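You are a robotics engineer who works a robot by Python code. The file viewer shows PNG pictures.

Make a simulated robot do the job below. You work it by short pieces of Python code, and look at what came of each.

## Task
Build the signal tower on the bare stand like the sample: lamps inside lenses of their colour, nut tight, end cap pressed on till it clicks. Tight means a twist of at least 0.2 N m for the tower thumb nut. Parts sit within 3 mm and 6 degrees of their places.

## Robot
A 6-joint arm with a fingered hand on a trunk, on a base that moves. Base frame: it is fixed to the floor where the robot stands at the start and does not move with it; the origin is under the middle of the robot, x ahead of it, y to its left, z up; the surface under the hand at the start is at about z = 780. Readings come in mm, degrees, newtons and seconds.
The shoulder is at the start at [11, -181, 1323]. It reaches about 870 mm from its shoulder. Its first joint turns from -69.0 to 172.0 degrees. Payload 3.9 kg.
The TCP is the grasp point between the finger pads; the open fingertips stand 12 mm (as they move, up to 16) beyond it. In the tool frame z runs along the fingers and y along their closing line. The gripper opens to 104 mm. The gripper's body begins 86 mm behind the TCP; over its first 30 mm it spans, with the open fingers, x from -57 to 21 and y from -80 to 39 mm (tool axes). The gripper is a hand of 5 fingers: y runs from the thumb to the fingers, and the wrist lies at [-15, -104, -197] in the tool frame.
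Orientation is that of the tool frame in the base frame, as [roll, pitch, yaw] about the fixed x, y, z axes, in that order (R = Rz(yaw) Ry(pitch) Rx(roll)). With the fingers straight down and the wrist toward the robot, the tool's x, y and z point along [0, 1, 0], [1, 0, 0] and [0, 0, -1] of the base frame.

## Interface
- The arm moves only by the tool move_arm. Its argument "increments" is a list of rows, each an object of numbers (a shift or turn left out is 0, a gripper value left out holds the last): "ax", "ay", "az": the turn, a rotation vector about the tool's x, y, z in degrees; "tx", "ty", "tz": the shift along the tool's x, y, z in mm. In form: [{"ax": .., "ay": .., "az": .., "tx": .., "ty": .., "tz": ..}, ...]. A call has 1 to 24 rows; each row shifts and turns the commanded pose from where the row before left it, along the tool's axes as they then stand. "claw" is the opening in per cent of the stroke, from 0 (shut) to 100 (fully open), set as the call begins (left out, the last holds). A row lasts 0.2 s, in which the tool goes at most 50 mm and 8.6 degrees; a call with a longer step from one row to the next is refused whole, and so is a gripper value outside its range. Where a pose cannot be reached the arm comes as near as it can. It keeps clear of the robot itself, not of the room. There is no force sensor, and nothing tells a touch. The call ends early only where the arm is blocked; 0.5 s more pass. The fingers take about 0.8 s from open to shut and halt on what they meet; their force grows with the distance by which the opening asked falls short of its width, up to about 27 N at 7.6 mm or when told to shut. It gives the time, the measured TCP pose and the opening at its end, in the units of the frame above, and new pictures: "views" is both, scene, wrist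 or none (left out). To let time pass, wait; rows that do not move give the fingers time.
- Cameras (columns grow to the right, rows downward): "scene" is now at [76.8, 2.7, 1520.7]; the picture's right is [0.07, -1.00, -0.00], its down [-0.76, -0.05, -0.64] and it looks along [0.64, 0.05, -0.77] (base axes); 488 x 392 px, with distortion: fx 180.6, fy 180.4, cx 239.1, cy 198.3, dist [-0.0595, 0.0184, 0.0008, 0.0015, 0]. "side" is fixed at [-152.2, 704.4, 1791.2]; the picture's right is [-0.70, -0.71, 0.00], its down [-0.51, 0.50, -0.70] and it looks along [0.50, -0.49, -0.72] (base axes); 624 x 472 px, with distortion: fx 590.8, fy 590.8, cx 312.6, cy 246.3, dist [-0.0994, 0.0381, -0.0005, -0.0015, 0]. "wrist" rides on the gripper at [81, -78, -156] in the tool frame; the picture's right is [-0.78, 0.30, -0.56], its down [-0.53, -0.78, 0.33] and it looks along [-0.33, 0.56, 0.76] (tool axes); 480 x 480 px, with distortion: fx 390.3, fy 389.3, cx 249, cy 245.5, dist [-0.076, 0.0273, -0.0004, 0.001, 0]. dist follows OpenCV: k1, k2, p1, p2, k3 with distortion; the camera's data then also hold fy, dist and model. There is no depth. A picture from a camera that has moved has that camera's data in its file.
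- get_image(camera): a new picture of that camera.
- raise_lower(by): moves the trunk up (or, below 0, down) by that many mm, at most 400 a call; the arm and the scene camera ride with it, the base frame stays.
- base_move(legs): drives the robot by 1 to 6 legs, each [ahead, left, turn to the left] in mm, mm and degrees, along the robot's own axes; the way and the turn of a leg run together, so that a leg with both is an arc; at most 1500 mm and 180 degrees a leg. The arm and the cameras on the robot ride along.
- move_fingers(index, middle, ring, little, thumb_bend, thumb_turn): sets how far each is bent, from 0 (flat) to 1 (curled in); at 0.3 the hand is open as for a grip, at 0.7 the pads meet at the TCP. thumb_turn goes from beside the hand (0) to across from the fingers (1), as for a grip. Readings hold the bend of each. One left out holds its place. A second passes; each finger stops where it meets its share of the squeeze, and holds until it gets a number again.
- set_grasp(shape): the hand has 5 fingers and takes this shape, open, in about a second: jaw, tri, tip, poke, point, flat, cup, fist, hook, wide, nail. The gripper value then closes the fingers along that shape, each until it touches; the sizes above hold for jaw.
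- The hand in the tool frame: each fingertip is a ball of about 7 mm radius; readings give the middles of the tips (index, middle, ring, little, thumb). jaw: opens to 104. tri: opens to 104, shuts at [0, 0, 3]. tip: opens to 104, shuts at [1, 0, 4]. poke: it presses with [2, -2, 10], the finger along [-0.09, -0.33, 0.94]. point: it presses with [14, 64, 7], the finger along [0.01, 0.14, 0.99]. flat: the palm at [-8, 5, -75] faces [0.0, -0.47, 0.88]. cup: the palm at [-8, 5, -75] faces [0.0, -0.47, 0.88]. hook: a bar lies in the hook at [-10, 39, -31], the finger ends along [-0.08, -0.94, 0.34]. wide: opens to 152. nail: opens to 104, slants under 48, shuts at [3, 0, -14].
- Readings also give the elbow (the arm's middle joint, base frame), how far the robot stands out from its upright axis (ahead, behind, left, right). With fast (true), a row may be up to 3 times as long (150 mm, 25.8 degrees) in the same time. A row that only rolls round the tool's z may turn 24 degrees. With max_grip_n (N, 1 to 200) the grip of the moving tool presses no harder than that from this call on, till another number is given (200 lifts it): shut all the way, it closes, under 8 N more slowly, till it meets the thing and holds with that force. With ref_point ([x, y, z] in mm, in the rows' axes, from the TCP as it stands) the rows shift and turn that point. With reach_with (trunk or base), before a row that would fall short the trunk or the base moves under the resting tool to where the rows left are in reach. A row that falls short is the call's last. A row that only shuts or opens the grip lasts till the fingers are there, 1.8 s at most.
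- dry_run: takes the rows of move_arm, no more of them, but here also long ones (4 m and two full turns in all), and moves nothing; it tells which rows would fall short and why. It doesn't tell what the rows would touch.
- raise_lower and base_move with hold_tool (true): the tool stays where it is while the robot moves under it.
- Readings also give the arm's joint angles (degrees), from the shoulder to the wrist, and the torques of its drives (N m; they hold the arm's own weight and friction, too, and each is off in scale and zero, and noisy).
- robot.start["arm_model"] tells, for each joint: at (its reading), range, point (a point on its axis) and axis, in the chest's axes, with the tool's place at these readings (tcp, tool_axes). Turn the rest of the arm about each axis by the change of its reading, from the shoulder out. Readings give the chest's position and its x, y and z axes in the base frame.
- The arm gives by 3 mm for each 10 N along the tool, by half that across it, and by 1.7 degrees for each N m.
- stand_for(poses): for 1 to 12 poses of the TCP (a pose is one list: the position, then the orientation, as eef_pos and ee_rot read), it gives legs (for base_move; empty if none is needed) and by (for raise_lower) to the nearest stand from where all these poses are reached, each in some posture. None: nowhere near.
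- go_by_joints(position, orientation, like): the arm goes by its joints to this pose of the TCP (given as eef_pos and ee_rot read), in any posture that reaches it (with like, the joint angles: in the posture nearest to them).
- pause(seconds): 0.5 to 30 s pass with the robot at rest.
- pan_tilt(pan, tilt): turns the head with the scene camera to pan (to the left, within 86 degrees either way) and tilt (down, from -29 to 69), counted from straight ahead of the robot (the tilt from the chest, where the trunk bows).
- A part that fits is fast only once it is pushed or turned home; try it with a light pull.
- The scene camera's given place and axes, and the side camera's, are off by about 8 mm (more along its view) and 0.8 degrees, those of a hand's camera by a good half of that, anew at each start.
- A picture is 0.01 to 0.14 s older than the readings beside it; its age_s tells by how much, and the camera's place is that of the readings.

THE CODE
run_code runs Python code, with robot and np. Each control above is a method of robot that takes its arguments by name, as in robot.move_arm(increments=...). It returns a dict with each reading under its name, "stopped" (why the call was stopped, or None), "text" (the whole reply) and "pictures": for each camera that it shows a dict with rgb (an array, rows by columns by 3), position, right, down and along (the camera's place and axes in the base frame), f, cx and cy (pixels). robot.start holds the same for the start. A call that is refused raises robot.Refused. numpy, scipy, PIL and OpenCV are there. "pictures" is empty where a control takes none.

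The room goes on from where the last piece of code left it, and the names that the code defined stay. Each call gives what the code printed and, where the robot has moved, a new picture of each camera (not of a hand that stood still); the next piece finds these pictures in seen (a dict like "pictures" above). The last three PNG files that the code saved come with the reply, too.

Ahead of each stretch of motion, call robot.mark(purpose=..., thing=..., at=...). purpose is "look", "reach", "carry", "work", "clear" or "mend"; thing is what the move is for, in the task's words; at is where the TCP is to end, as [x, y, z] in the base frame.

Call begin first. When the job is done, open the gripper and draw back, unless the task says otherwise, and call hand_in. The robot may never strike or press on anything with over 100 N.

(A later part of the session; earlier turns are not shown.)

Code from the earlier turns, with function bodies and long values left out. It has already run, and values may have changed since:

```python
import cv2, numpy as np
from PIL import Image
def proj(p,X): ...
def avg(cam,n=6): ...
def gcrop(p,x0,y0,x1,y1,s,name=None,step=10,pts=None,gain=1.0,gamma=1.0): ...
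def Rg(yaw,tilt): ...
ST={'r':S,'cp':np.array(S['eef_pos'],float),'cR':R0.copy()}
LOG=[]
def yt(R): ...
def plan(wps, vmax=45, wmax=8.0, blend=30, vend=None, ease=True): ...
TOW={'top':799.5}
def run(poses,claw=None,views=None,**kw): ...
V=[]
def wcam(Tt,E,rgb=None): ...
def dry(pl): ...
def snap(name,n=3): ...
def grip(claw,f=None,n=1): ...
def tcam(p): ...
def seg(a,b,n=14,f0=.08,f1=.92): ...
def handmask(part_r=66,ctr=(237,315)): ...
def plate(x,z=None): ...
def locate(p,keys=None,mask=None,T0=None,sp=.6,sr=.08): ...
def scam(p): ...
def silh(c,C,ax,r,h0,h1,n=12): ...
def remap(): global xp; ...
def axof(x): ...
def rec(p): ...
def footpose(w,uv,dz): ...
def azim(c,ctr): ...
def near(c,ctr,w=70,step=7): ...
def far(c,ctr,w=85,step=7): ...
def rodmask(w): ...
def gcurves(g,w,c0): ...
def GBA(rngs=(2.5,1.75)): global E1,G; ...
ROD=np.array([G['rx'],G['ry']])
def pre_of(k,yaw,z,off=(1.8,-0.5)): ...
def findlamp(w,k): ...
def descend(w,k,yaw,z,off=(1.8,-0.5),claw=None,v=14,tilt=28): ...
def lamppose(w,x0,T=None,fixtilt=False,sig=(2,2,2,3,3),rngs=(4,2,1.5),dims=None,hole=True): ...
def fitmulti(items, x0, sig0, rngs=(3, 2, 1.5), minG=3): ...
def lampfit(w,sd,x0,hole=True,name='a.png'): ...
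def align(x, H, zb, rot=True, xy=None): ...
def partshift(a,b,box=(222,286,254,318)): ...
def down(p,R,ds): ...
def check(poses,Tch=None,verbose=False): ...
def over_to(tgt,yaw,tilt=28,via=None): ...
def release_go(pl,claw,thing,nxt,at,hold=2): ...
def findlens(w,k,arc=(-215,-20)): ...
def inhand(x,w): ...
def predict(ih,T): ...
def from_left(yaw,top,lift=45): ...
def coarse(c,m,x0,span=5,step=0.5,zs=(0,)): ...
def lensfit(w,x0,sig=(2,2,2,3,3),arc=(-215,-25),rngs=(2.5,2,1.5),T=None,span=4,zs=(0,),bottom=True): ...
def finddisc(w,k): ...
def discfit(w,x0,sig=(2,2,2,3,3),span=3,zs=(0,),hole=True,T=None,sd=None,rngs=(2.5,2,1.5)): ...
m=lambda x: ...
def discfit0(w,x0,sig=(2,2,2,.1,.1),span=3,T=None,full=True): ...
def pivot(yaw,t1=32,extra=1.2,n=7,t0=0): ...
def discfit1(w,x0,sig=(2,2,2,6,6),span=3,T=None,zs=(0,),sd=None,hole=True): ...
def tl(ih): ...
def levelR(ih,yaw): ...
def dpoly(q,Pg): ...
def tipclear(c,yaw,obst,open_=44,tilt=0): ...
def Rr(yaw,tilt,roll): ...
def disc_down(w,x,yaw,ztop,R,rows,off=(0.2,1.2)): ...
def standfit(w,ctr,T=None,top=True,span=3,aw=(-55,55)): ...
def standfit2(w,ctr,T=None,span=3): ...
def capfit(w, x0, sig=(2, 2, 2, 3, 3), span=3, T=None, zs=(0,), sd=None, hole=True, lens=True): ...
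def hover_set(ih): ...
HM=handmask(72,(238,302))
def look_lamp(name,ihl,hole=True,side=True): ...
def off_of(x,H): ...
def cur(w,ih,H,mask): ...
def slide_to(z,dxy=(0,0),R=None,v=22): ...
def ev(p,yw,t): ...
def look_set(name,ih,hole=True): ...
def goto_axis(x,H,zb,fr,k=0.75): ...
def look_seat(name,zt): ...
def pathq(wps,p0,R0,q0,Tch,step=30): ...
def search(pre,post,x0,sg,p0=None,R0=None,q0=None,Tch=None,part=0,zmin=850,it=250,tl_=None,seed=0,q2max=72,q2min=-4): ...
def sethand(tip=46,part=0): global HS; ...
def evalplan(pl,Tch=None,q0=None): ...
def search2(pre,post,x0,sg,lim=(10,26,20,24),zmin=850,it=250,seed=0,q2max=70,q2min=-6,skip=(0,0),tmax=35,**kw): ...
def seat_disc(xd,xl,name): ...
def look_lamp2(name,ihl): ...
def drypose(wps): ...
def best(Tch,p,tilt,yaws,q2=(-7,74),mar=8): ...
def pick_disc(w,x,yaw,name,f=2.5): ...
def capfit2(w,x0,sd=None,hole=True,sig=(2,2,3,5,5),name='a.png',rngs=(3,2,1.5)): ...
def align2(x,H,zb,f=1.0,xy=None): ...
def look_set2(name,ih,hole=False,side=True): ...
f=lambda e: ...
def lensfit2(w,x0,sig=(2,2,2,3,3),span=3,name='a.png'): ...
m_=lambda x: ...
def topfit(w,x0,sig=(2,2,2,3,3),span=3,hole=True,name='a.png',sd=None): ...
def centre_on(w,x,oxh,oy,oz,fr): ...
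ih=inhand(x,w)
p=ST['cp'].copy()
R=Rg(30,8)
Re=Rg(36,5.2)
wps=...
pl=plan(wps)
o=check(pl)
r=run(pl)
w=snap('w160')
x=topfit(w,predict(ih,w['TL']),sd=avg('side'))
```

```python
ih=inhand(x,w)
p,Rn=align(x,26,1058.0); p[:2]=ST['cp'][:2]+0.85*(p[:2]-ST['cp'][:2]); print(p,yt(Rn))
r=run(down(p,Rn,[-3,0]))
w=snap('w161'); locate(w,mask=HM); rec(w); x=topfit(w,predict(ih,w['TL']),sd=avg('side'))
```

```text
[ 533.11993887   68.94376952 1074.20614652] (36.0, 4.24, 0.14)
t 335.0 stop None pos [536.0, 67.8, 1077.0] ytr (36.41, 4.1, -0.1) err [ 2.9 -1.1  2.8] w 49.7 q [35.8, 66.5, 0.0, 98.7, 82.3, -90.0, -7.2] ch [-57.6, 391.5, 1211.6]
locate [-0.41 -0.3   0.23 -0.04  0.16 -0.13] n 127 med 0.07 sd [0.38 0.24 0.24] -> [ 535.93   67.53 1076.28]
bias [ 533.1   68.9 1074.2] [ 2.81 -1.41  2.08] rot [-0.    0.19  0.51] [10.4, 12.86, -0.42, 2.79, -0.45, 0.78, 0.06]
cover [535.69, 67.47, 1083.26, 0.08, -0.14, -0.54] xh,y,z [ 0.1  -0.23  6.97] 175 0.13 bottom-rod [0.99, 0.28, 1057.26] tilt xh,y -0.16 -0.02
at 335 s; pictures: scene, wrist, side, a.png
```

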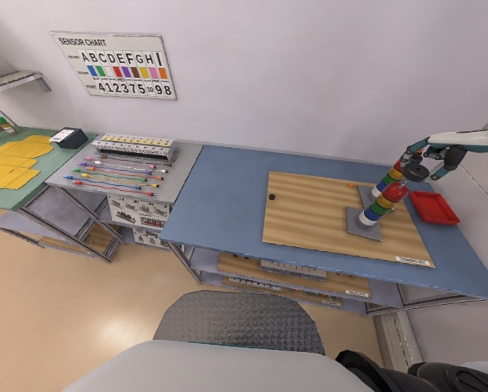

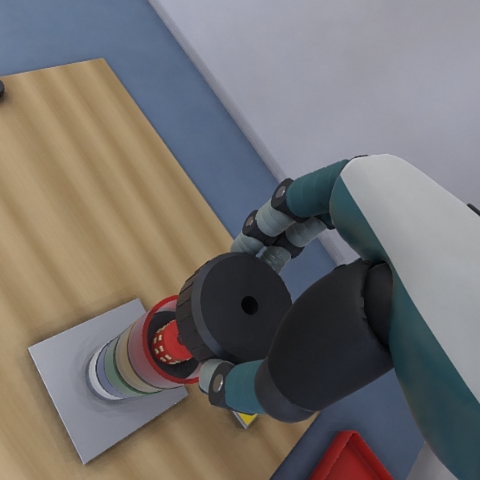

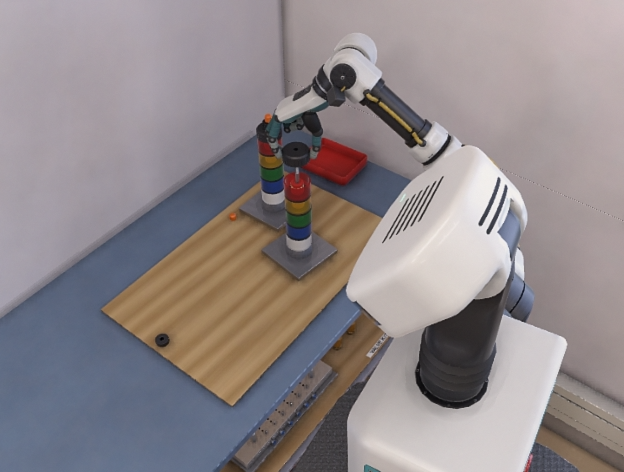

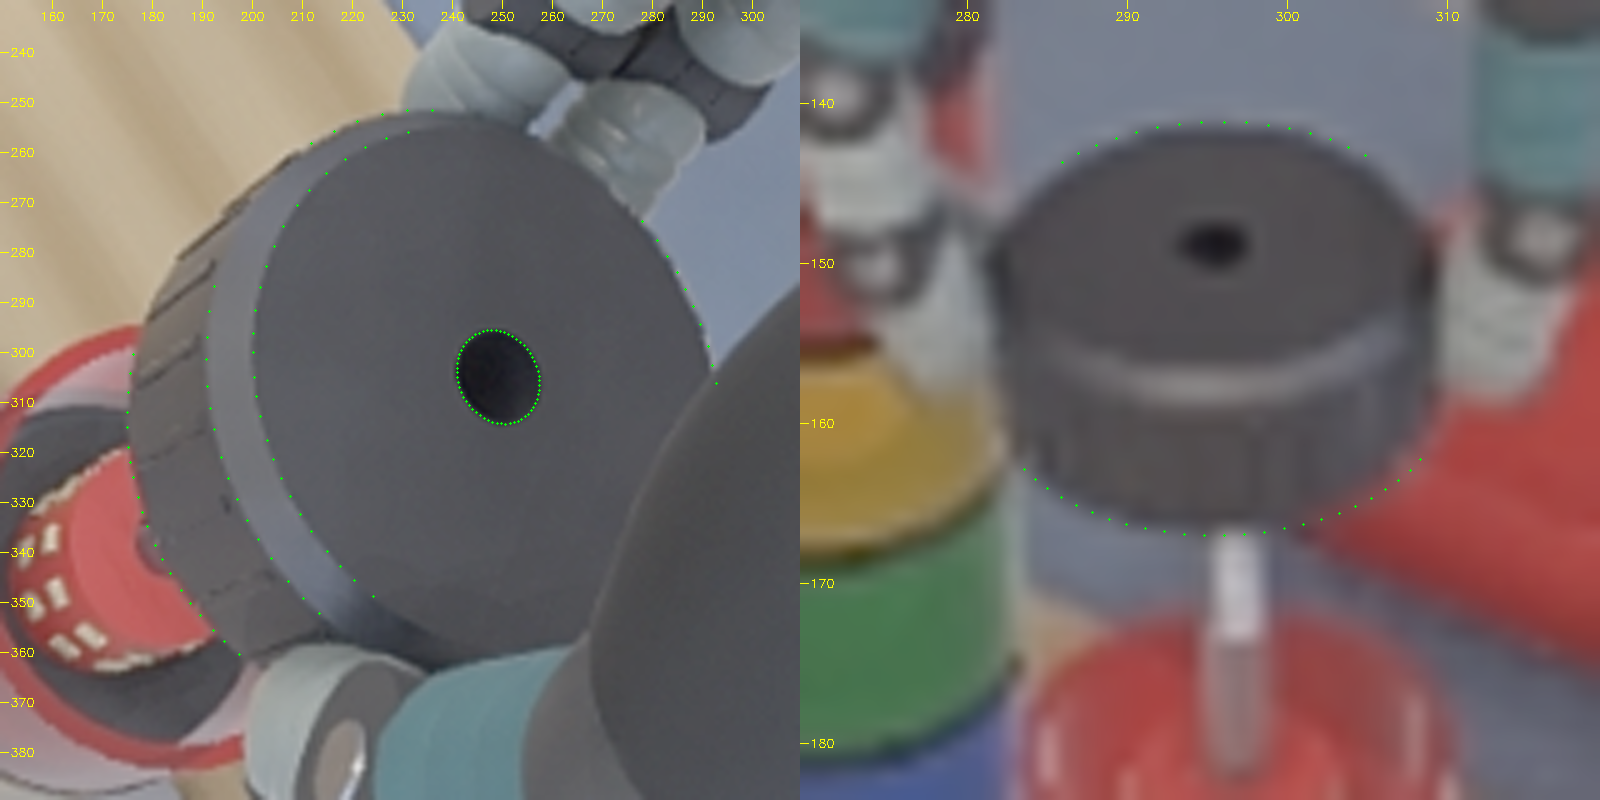

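```python
ih=inhand(x,w)
p,_=align(x,26,1050.0,rot=False); p[:2]=ST['cp'][:2]+0.9*(p[:2]-ST['cp'][:2]); H_=ST['cp'][2]-p[2]
r=run(down(p,ST['cR'],[-H_*f for f in (.9,.65,.3,0)]))
w=snap('w162'); locate(w,mask=HM); rec(w); x=topfit(w,predict(ih,w['TL']),sd=avg('side'))
```

```text
t 336.2 stop None pos [533.6, 68.6, 1069.1] ytr (36.4, 4.2, -0.0) err [ 1.4 -0.1  2.2] w 49.7 q [33.2, 67.9, 0.0, 99.5, 83.3, -87.3, -7.1] ch [-57.4, 391.4, 1211.6]
locate [-0.54  0.24  1.98 -0.08  0.14 -0.1 ] n 126 med 0.08 sd [0.38 0.26 0.27] -> [ 534.3    68.14 1067.48]
bias [ 532.2   68.7 1066.9] [ 2.07 -0.56  0.53] rot [0.06 0.14 0.52] [9.97, 13.33, -0.34, 2.56, -0.32, 0.6, -0.05]
cover [534.12, 68.17, 1074.29, -0.98, 1.18, -0.63] xh,y,z [ 0.14 -0.13  6.81] 178 0.12 bottom-rod [-0.09, 0.38, 1048.3] tilt xh,y 1.53 -0.08
at 336 s; pictures: scene, wrist, side, a.png
```

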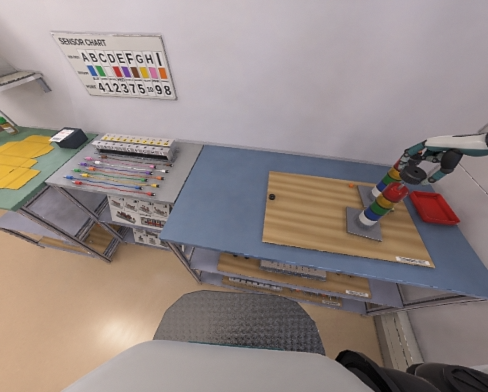

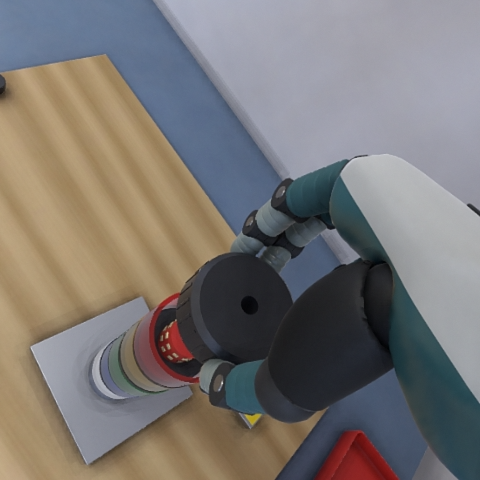

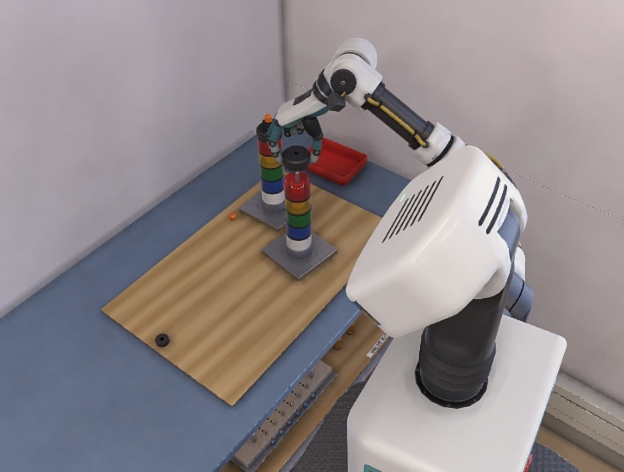

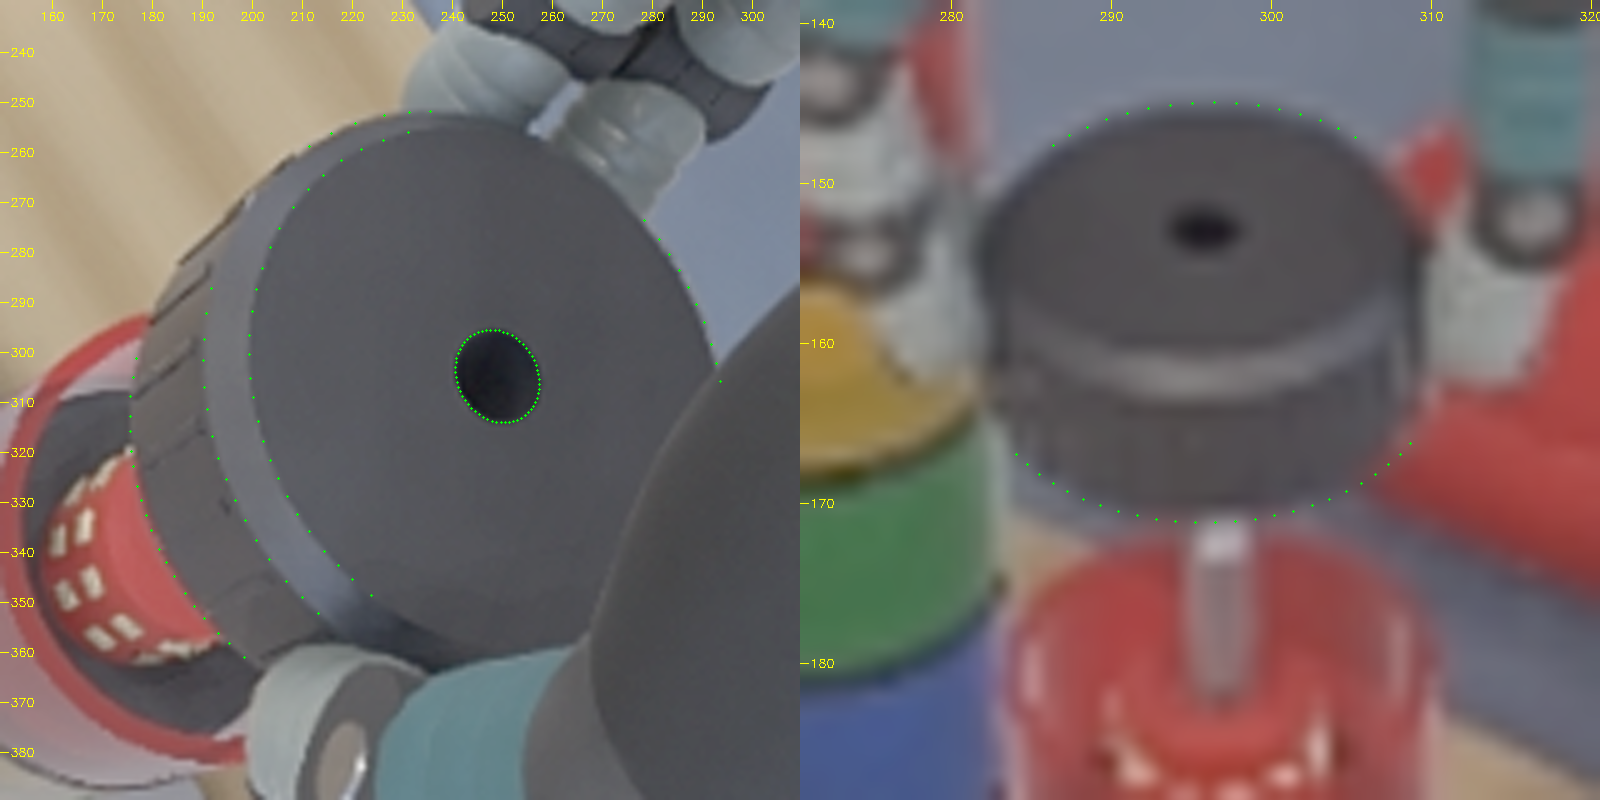

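```python
ih=inhand(x,w)
p=ST['cp']+[0.45,-0.8,0]; p[2]-=20.5
pl=down(p,ST['cR'],[-17,-11,-5,-1.5,0]); check(pl)
r=run(pl)
w=snap('w163'); locate(w,mask=HM); rec(w); x=topfit(w,predict(ih,w['TL']),sd=avg('side'))
```

```text
rows 5 ikerr 0.0 margin/rod/tower/sample/armz [  30.  -18.   19.   77. 1064.] q2 68.0 70.0 dqmax 2.0 qend [ 27.  70.   0. 100.  85. -81.  -8.]
t 338.2 stop None pos [532.8, 67.7, 1048.3] ytr (36.41, 4.2, -0.1) err [ 0.1 -0.2  1.9] w 49.8 q [28.4, 69.9, 0.0, 100.1, 84.6, -82.5, -7.7] ch [-56.1, 390.9, 1210.4]
locate [-0.69  0.65  0.79 -0.09  0.04 -0.08] n 122 med 0.07 sd [0.28 0.22 0.26] -> [ 533.56   67.02 1047.65]
bias [ 532.7   67.9 1046.4] [ 0.88 -0.87  1.2 ] rot [-0.02  0.14  0.51] [8.92, 13.47, -0.37, 3.02, -0.26, 0.56, 0.07]
cover [534.38, 67.2, 1054.03, 0.11, 0.06, -1.12] xh,y,z [-0.35  0.77  6.38] 165 0.14 bottom-rod [-0.33, -0.08, 1028.03] tilt xh,y -0.02 0.12
at 338 s; pictures: scene, wrist, side, a.png
```

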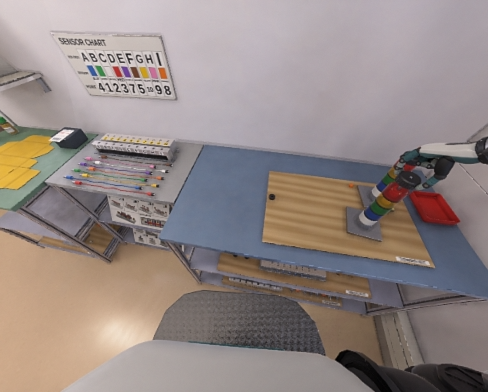

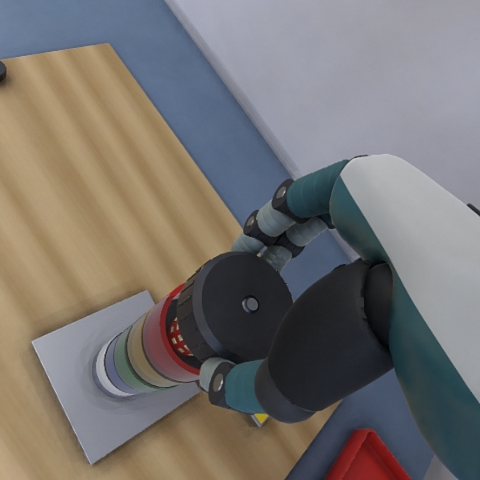

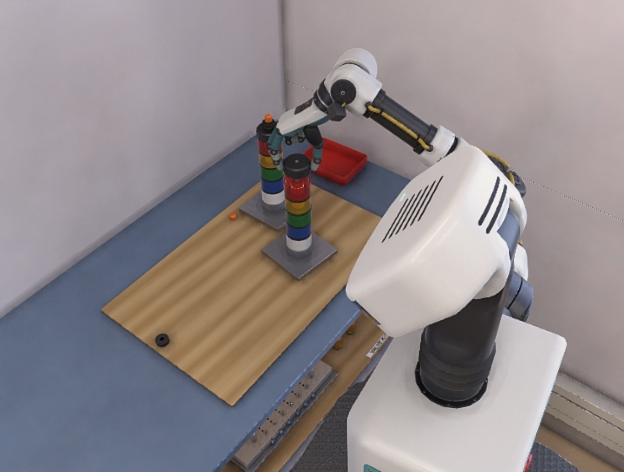

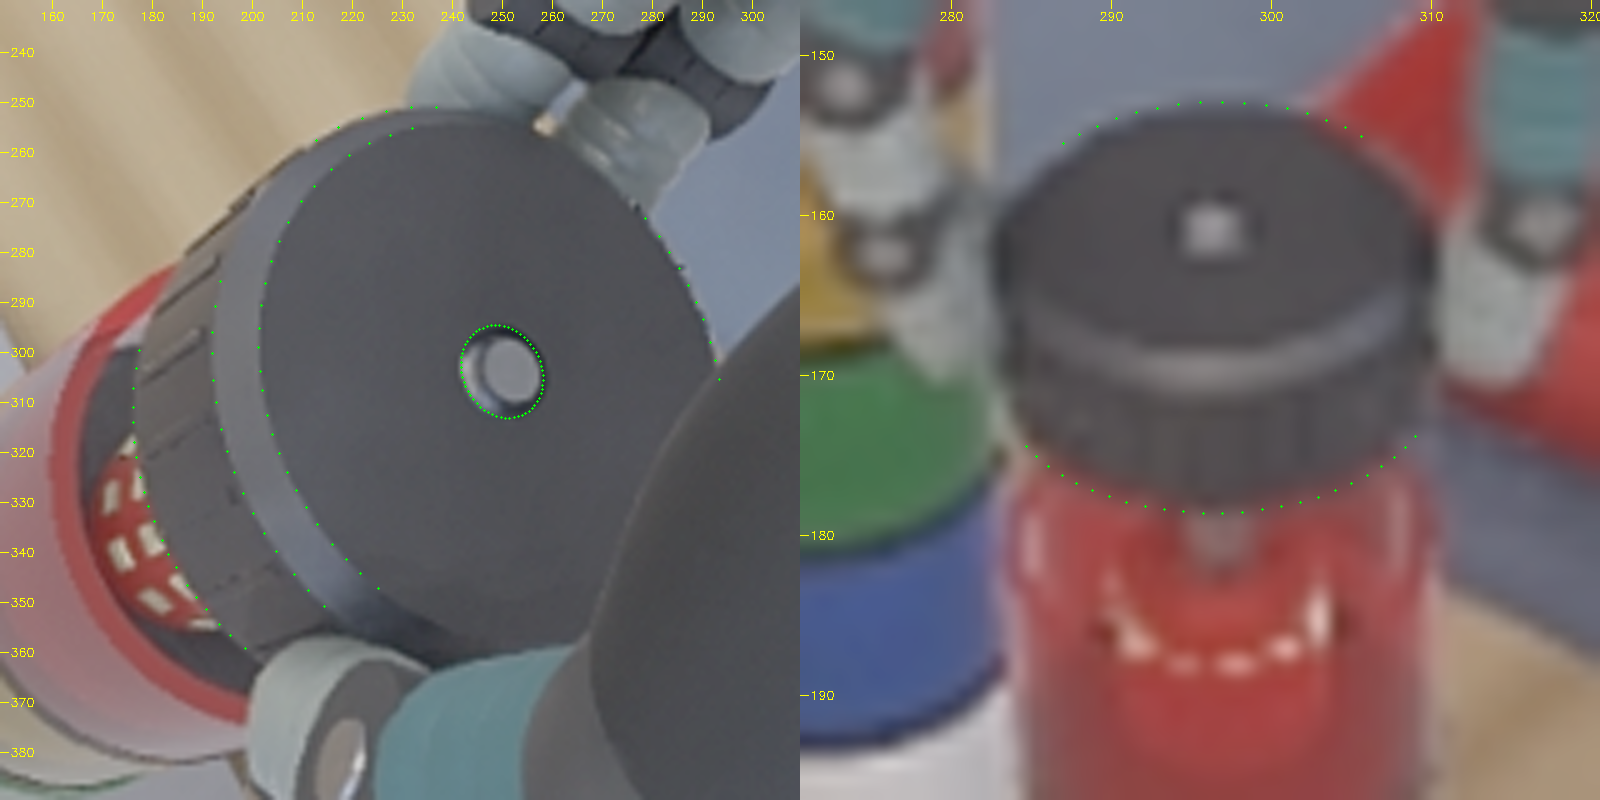

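```python
ih=inhand(x,w)
p=ST['cp']+[1.0,0.15,0]; p[2]-=12
r=run(down(p,ST['cR'],[-11,-8,-4,0]))
w=snap('w164'); locate(w,mask=HM); rec(w); x=topfit(w,predict(ih,w['TL']),sd=avg('side'),hole=False)
```

```text
t 339.5 stop None pos [534.9, 69.0, 1034.9] ytr (36.51, 4.3, -0.1) err [1.2 1.  0.5] w 49.8 q [26.7, 69.5, 0.0, 100.1, 84.0, -81.0, -8.2] ch [-56.2, 390.8, 1210.3]
locate [-0.37 -0.14  0.03 -0.08  0.12 -0.01] n 121 med 0.05 sd [0.3  0.2  0.22] -> [ 534.7    68.14 1035.31]
bias [ 533.7   68.  1034.4] [1.02 0.09 0.86] rot [0.09 0.24 0.55] [9.15, 14.19, 0.15, 2.8, -0.61, 0.72, 0.04]
cover [535.31, 67.53, 1046.01, 0.64, -0.14, -0.43] xh,y,z [-0.85  0.13 10.7 ] 117 0.11 bottom-rod [0.36, 0.33, 1020.01] tilt xh,y -0.49 0.43
at 340 s; pictures: scene, wrist, side, a.png
```

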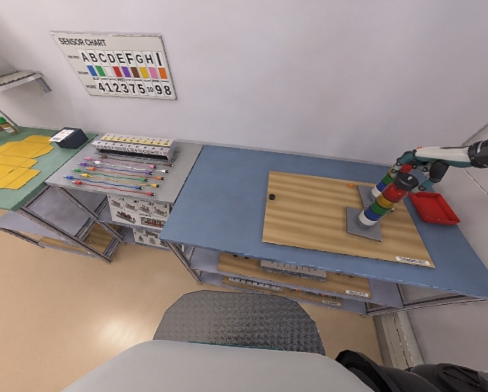

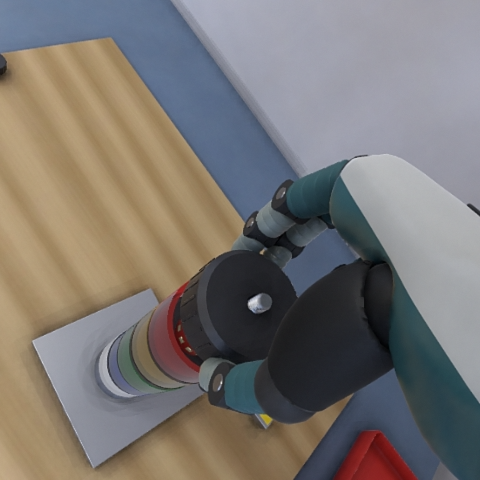

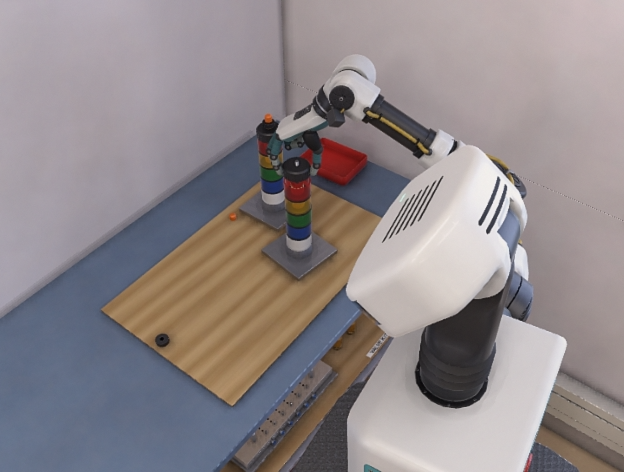

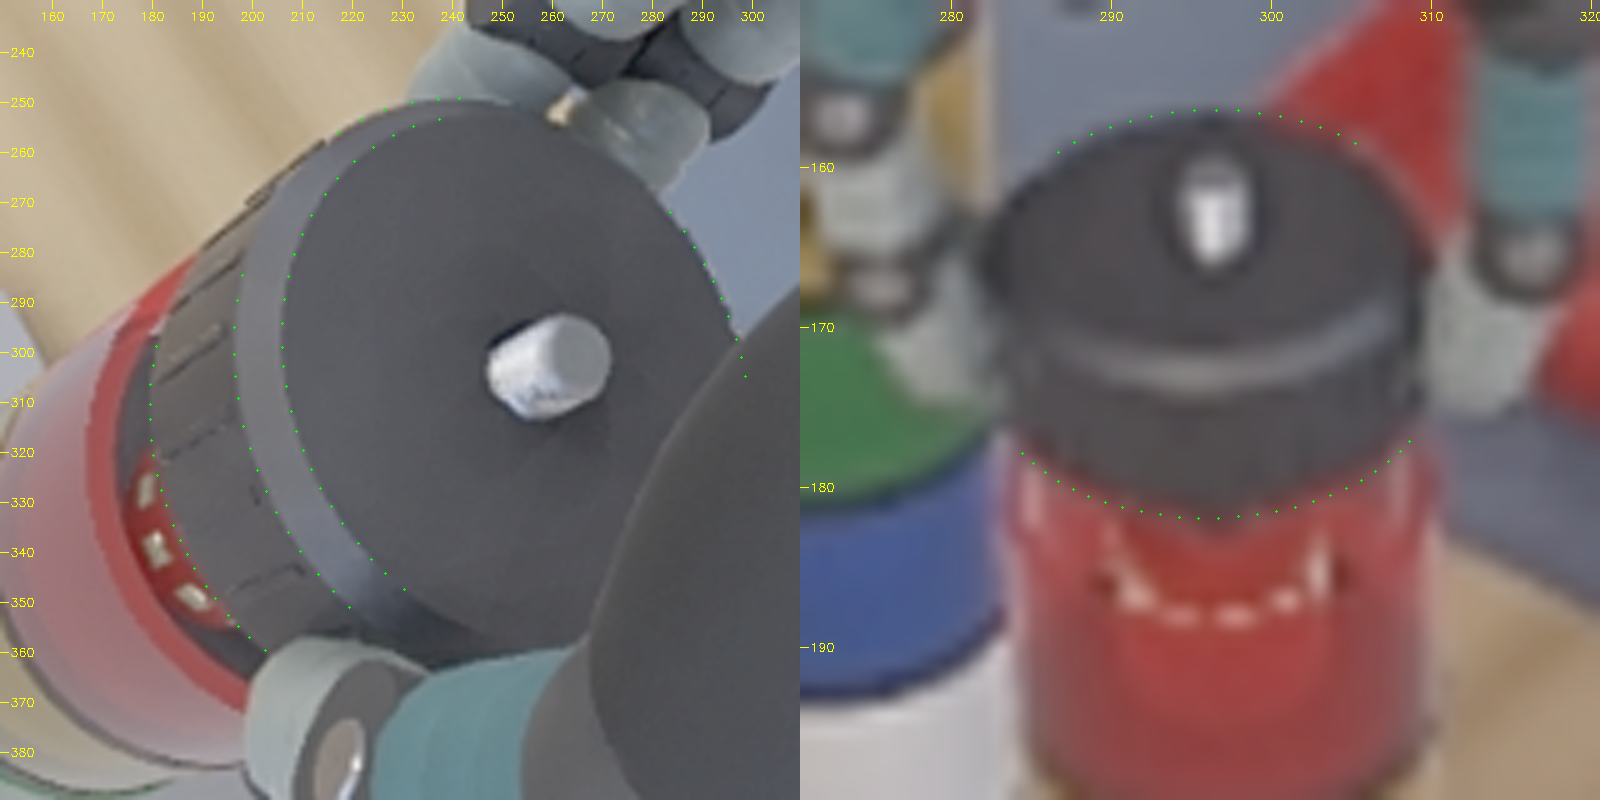

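```python
ih=inhand(x,w)
p=ST['cp']+[-0.8,-0.55,0]; p[2]-=4
r=run(down(p,ST['cR'],[-4.5,-4.2,-2.5,0]))
w=snap('w165'); locate(w,mask=HM); rec(w); x=topfit(w,predict(ih,w['TL']),sd=avg('side'),hole=False)
```

```text
t 340.7 stop None pos [531.6, 69.3, 1032.7] ytr (36.4, 4.3, 0.0) err [-1.3  1.8  2.3] w 48.9 q [24.8, 70.9, 0.0, 100.6, 85.1, -79.0, -8.1] ch [-56.3, 391.0, 1210.4]
locate [-1.58  0.13  0.76 -0.07  0.01 -0.04] n 118 med 0.06 sd [0.24 0.18 0.23] -> [ 532.81   67.46 1031.92]
bias [ 532.9   67.5 1030.4] [-0.07 -0.03  1.47] rot [0.07 0.18 0.53] [8.52, 14.67, 0.34, 2.5, -0.4, 0.54, -0.09]
cover [534.25, 66.51, 1042.01, -0.14, 0.19, -0.54] xh,y,z [-1.62  0.59 10.09] 114 0.11 bottom-rod [-0.34, -0.83, 1016.01] tilt xh,y 0.24 -0.0
at 341 s; pictures: scene, wrist, side, a.png
```

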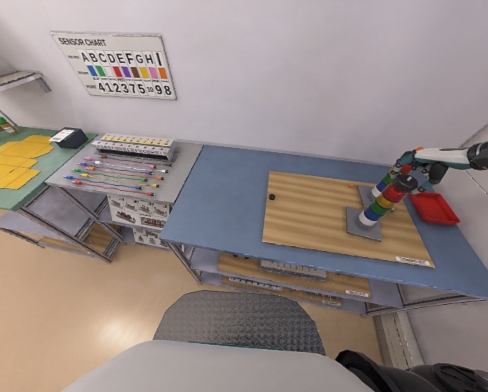

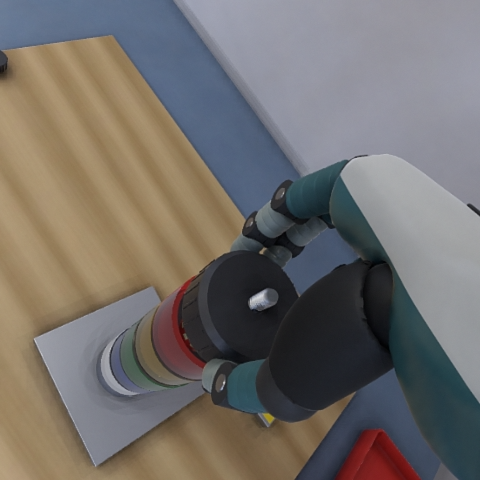

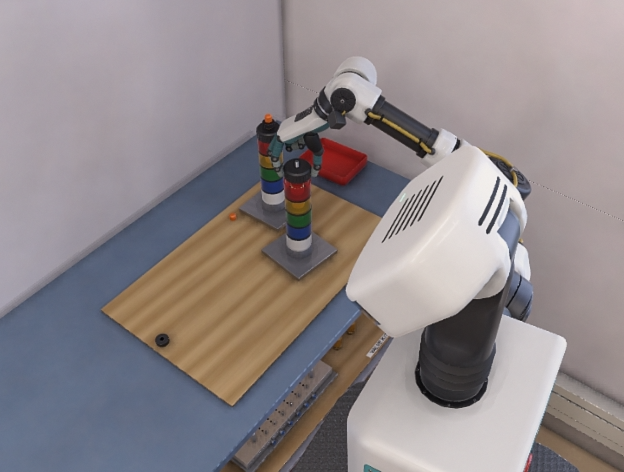

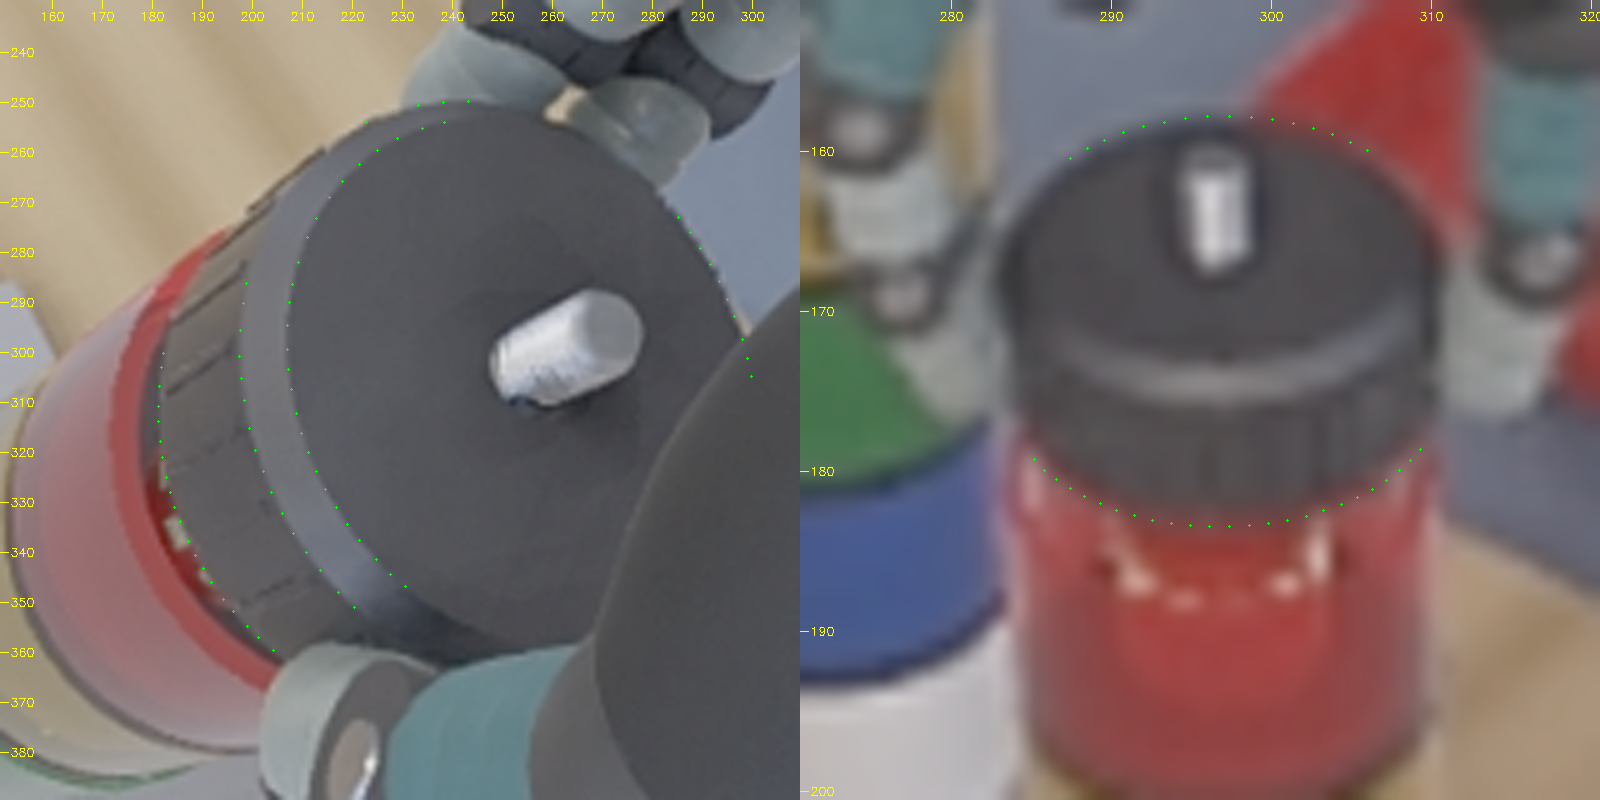

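```python
ih=inhand(x,w)
p=ST['cp']+[0.9,0.2,0]; p[2]-=14
r=run(down(p,ST['cR'],[-11.5,-7.5,-4.5,-2,0]))
w=snap('w166'); locate(w,mask=HM); rec(w); x=topfit(w,predict(ih,w['TL']),sd=avg('side'),hole=False)
```

```text
t 342.1 stop None pos [533.6, 68.5, 1017.4] ytr (36.41, 4.3, -0.1) err [-0.2  0.8  1. ] w 48.9 q [23.2, 70.1, 0.0, 100.4, 84.1, -77.6, -8.7] ch [-56.5, 391.0, 1210.4]
locate [-0.79  0.07  0.11 -0.04  0.06 -0.09] n 117 med 0.06 sd [0.25 0.16 0.21] -> [ 534.07   68.29 1017.57]
bias [ 533.8   67.7 1016.4] [0.29 0.6  1.13] rot [0.05 0.19 0.53] [8.84, 15.13, -0.04, 2.31, -0.48, 0.84, 0.07]
cover [534.66, 67.62, 1027.87, -0.12, -0.21, -0.48] xh,y,z [-0.89  0.08 10.29] 113 0.1 bottom-rod [0.06, 0.46, 1001.87] tilt xh,y -0.1 -0.22
at 342 s; pictures: scene, wrist, side, a.png
```

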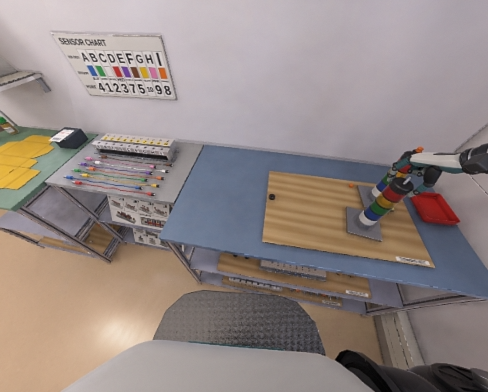

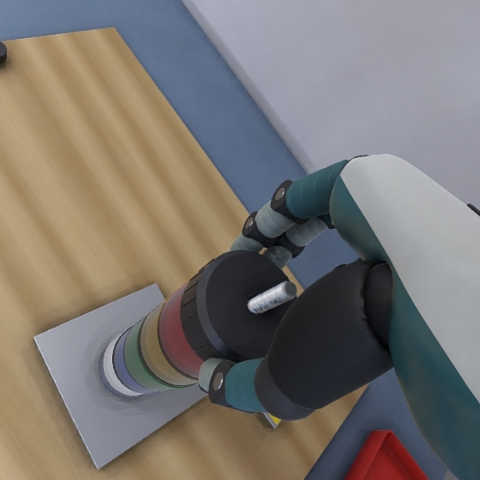

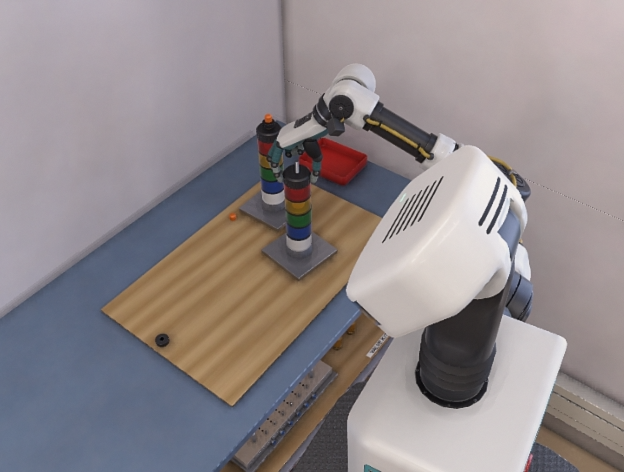

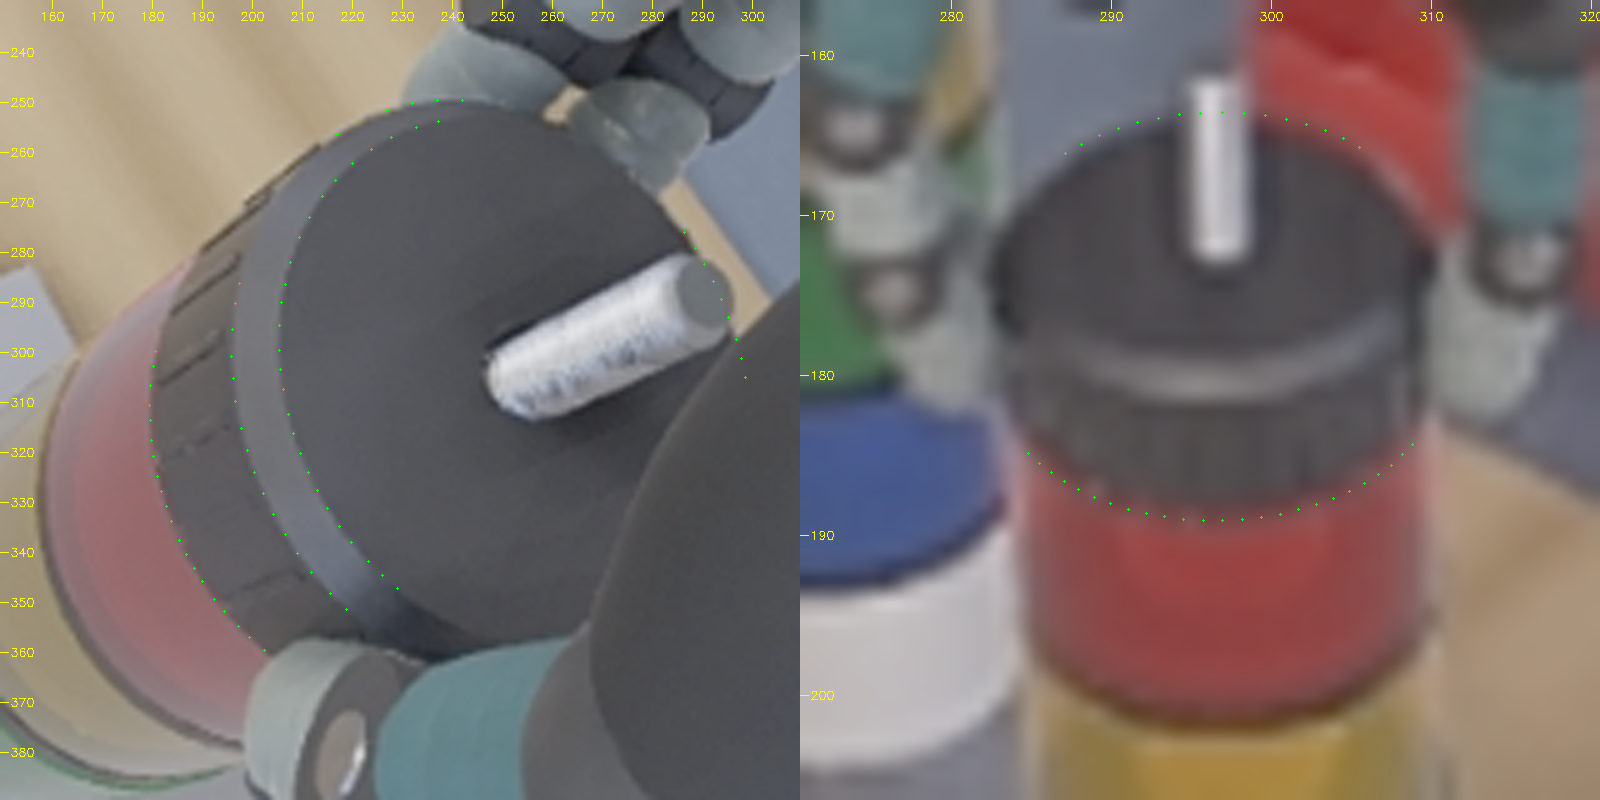

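```python
ih=inhand(x,w)
robot.mark(purpose='clear',thing='black top cover',at=[535,67,1085])
grip(72)
w=snap('w167'); locate(w,mask=HM); rec(w); sd=avg('side'); x=topfit(w,x,sd=sd,hole=False); XC=x.copy()
gcrop(sd,245,105,325,215,9,name='b.png',gamma=.7);
```

```text
t 343.4 stop None pos [533.4, 68.2, 1017.6] ytr (36.4, 4.3, 0.0) err [-0.4  0.5  1.2] w 77.4 q [23.0, 70.4, 0.0, 100.4, 84.3, -77.3, -8.7] ch [-56.6, 391.1, 1210.4]
[0.41, 0.41, 0.96, 0.98, 0.4, 0.99] [[9.1, 44.5, 4.2], [-8.5, 44.6, 4.1], [-25.4, -6.2, -56.7], [-35.7, -7.8, -63.6], [0.0, -46.1, 2.8]]
locate [-0.76  0.02  0.21 -0.02  0.04 -0.09] n 115 med 0.06 sd [0.24 0.16 0.21] -> [ 533.81   67.97 1017.65]
bias [ 533.8   67.7 1016.4] [0.03 0.28 1.21] rot [0.04 0.15 0.53] [9.37, 15.35, -0.63, 2.04, -0.51, 0.66, -0.03]
cover [534.66, 67.53, 1027.22, 0.06, -0.29, -0.52] xh,y,z [-0.86  0.42  9.56] 113 0.11 bottom-rod [-0.03, 0.41, 1001.22] tilt xh,y -0.27 -0.12
at 343 s; pictures: scene, wrist, side, a.png, b.png
```

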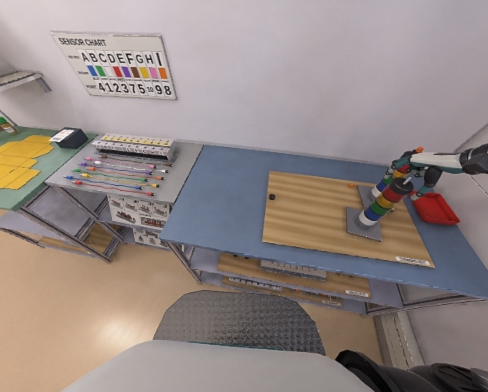

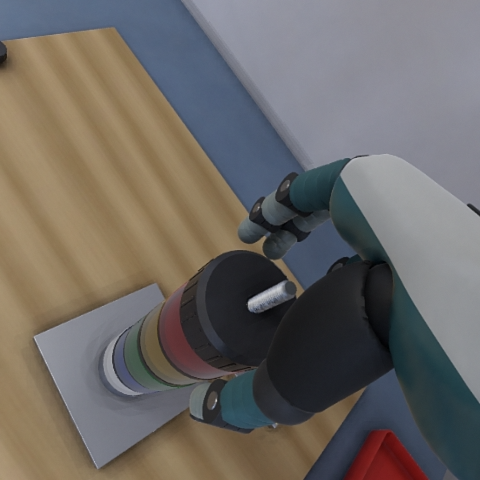

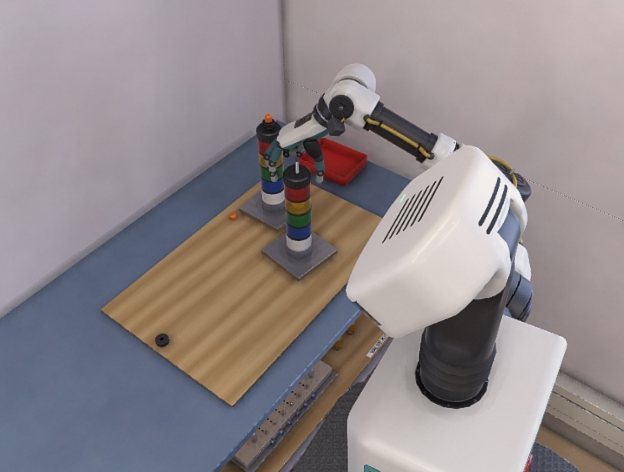

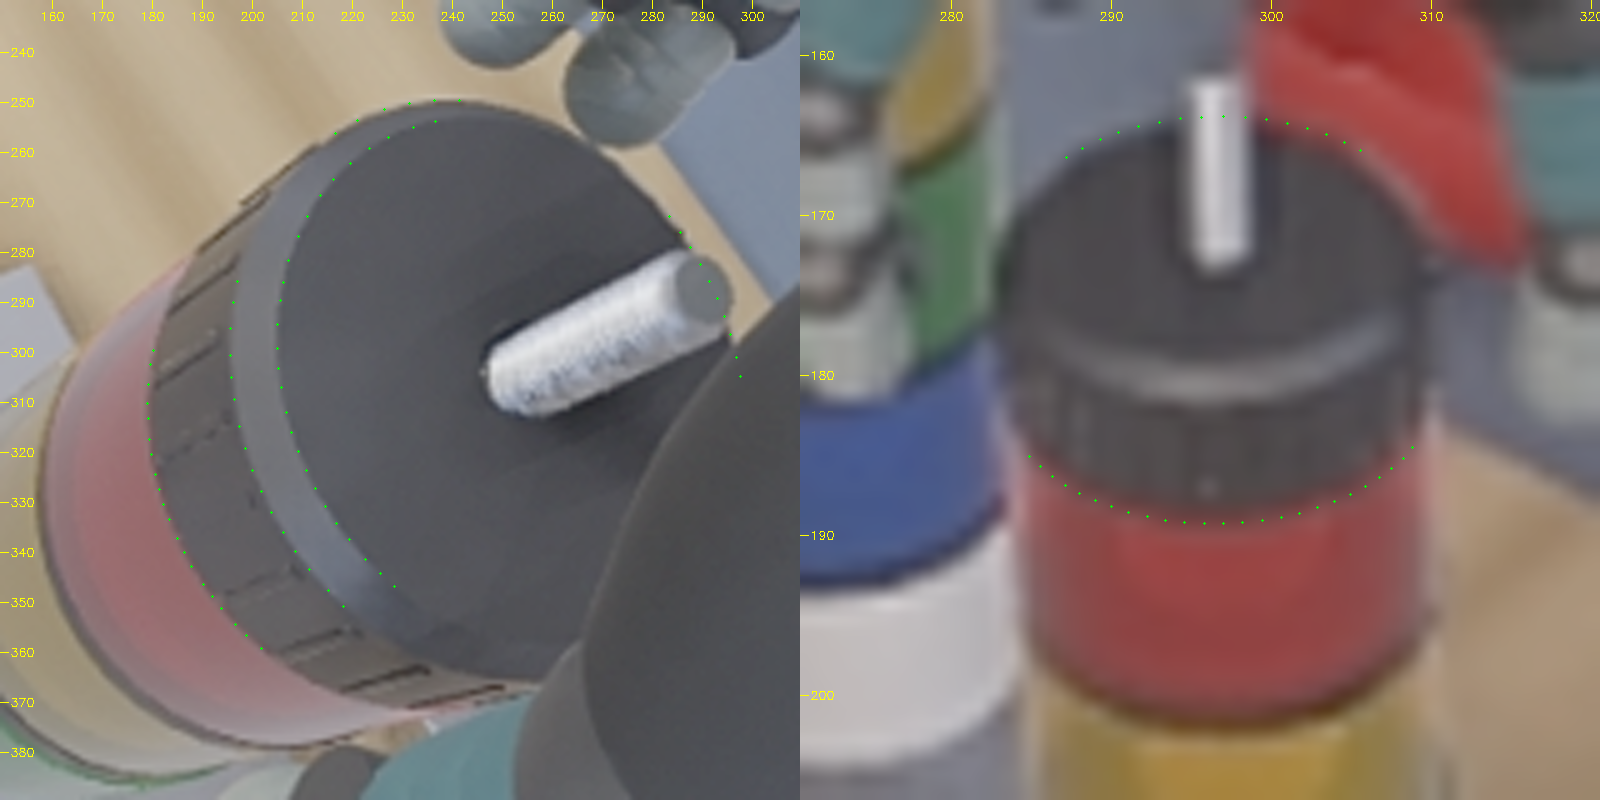

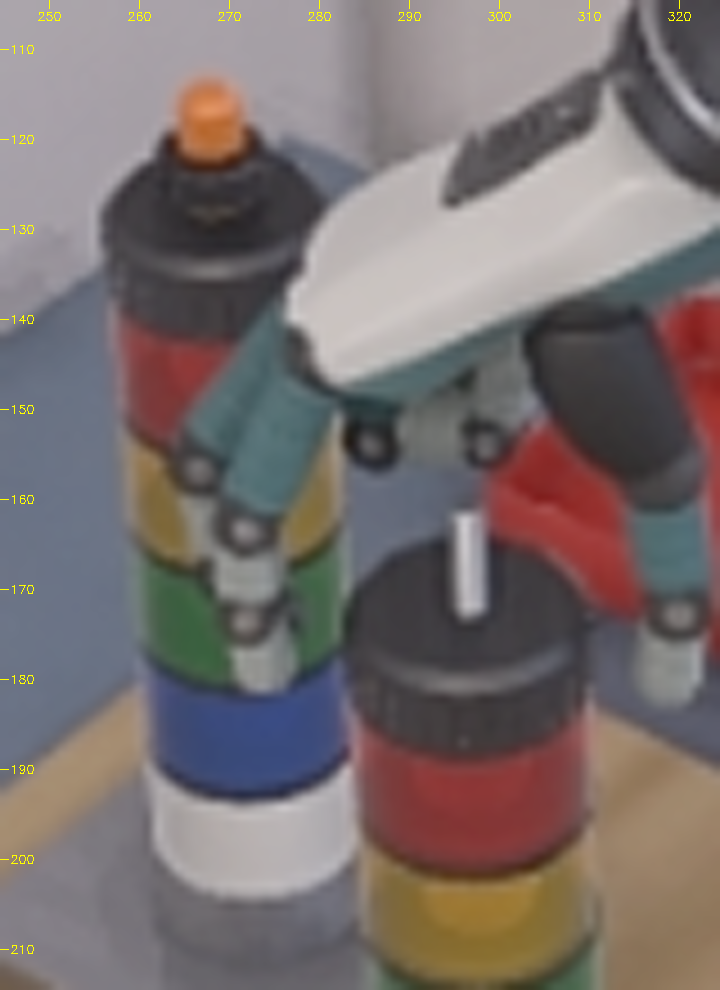

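```python
TOW['top']=1027.5
def views_of(X,k=4):
    o=[]
    for p in V:
        T=p.get('TL',p['T']); c=wcam(T,E1,p['rgb']); d=np.array(X)-c['position']
        if d@c['along']<30: continue
        u=proj(c,X)[0]
        if not(25<u[0]<455 and 25<u[1]<455) or handmask()[int(u[1]),int(u[0])]: continue
        if np.degrees(np.arccos(d@c['along']/np.linalg.norm(d)))>42: continue
        o.append((np.linalg.norm(d),p,u,np.degrees(np.arcsin(-d[2]/np.linalg.norm(d)))))
    o.sort(key=lambda a:a[0]); return o[:k]
def sheet(X,name,k=6,hw=25,s=8):
    ims=[]
    for d,p,u,el in views_of(X,k):
        u=u.round().astype(int); print(p['name'],round(d),u,round(el)); ims.append(gcrop(p,u[0]-hw,u[1]-hw,u[0]+hw,u[1]+hw,s,gamma=.55))
    while len(ims)%3: ims.append(0*ims[0])
    Image.fromarray(np.vstack([np.hstack(ims[i:i+3]) for i in range(0,len(ims),3)])).save(name)
sheet([549,435.8,797],'a.png'); print(); sheet([733.8,100.9,795],'b.png'); print(); sheet([688.5,6.7,1045],'c.png')
```

```text
w109 237 [193 209] 52
w108 237 [193 209] 52
w150 243 [ 48 102] 48
w102 260 [232 223] 50
w149 266 [ 50 138] 52
w27 302 [ 54 125] 38

w80 225 [149 196] 56
w83 227 [111 255] 57
w82 228 [114 259] 57
w79 235 [143 211] 58
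w78c 293 [296 113] 33
w78b 294 [296 113] 33

Traceback (most recent call last):
  File "code183", line 18, in <module>
    sheet([549,435.8,797],'a.png'); print(); sheet([733.8,100.9,795],'b.png'); print(); sheet([688.5,6.7,1045],'c.png')
                                                                                        ~~~~~^^^^^^^^^^^^^^^^^^^^^^^^^^
  File "code183", line 17, in sheet
    Image.fromarray(np.vstack([np.hstack(ims[i:i+3]) for i in range(0,len(ims),3)])).save(name)
                    ~~~~~~~~~^^^^^^^^^^^^^^^^^^^^^^^^^^^^^^^^^^^^^^^^^^^^^^^^^^^^^^
ValueError: need at least one array to concatenate
at 343 s; pictures: a.png, b.png
```

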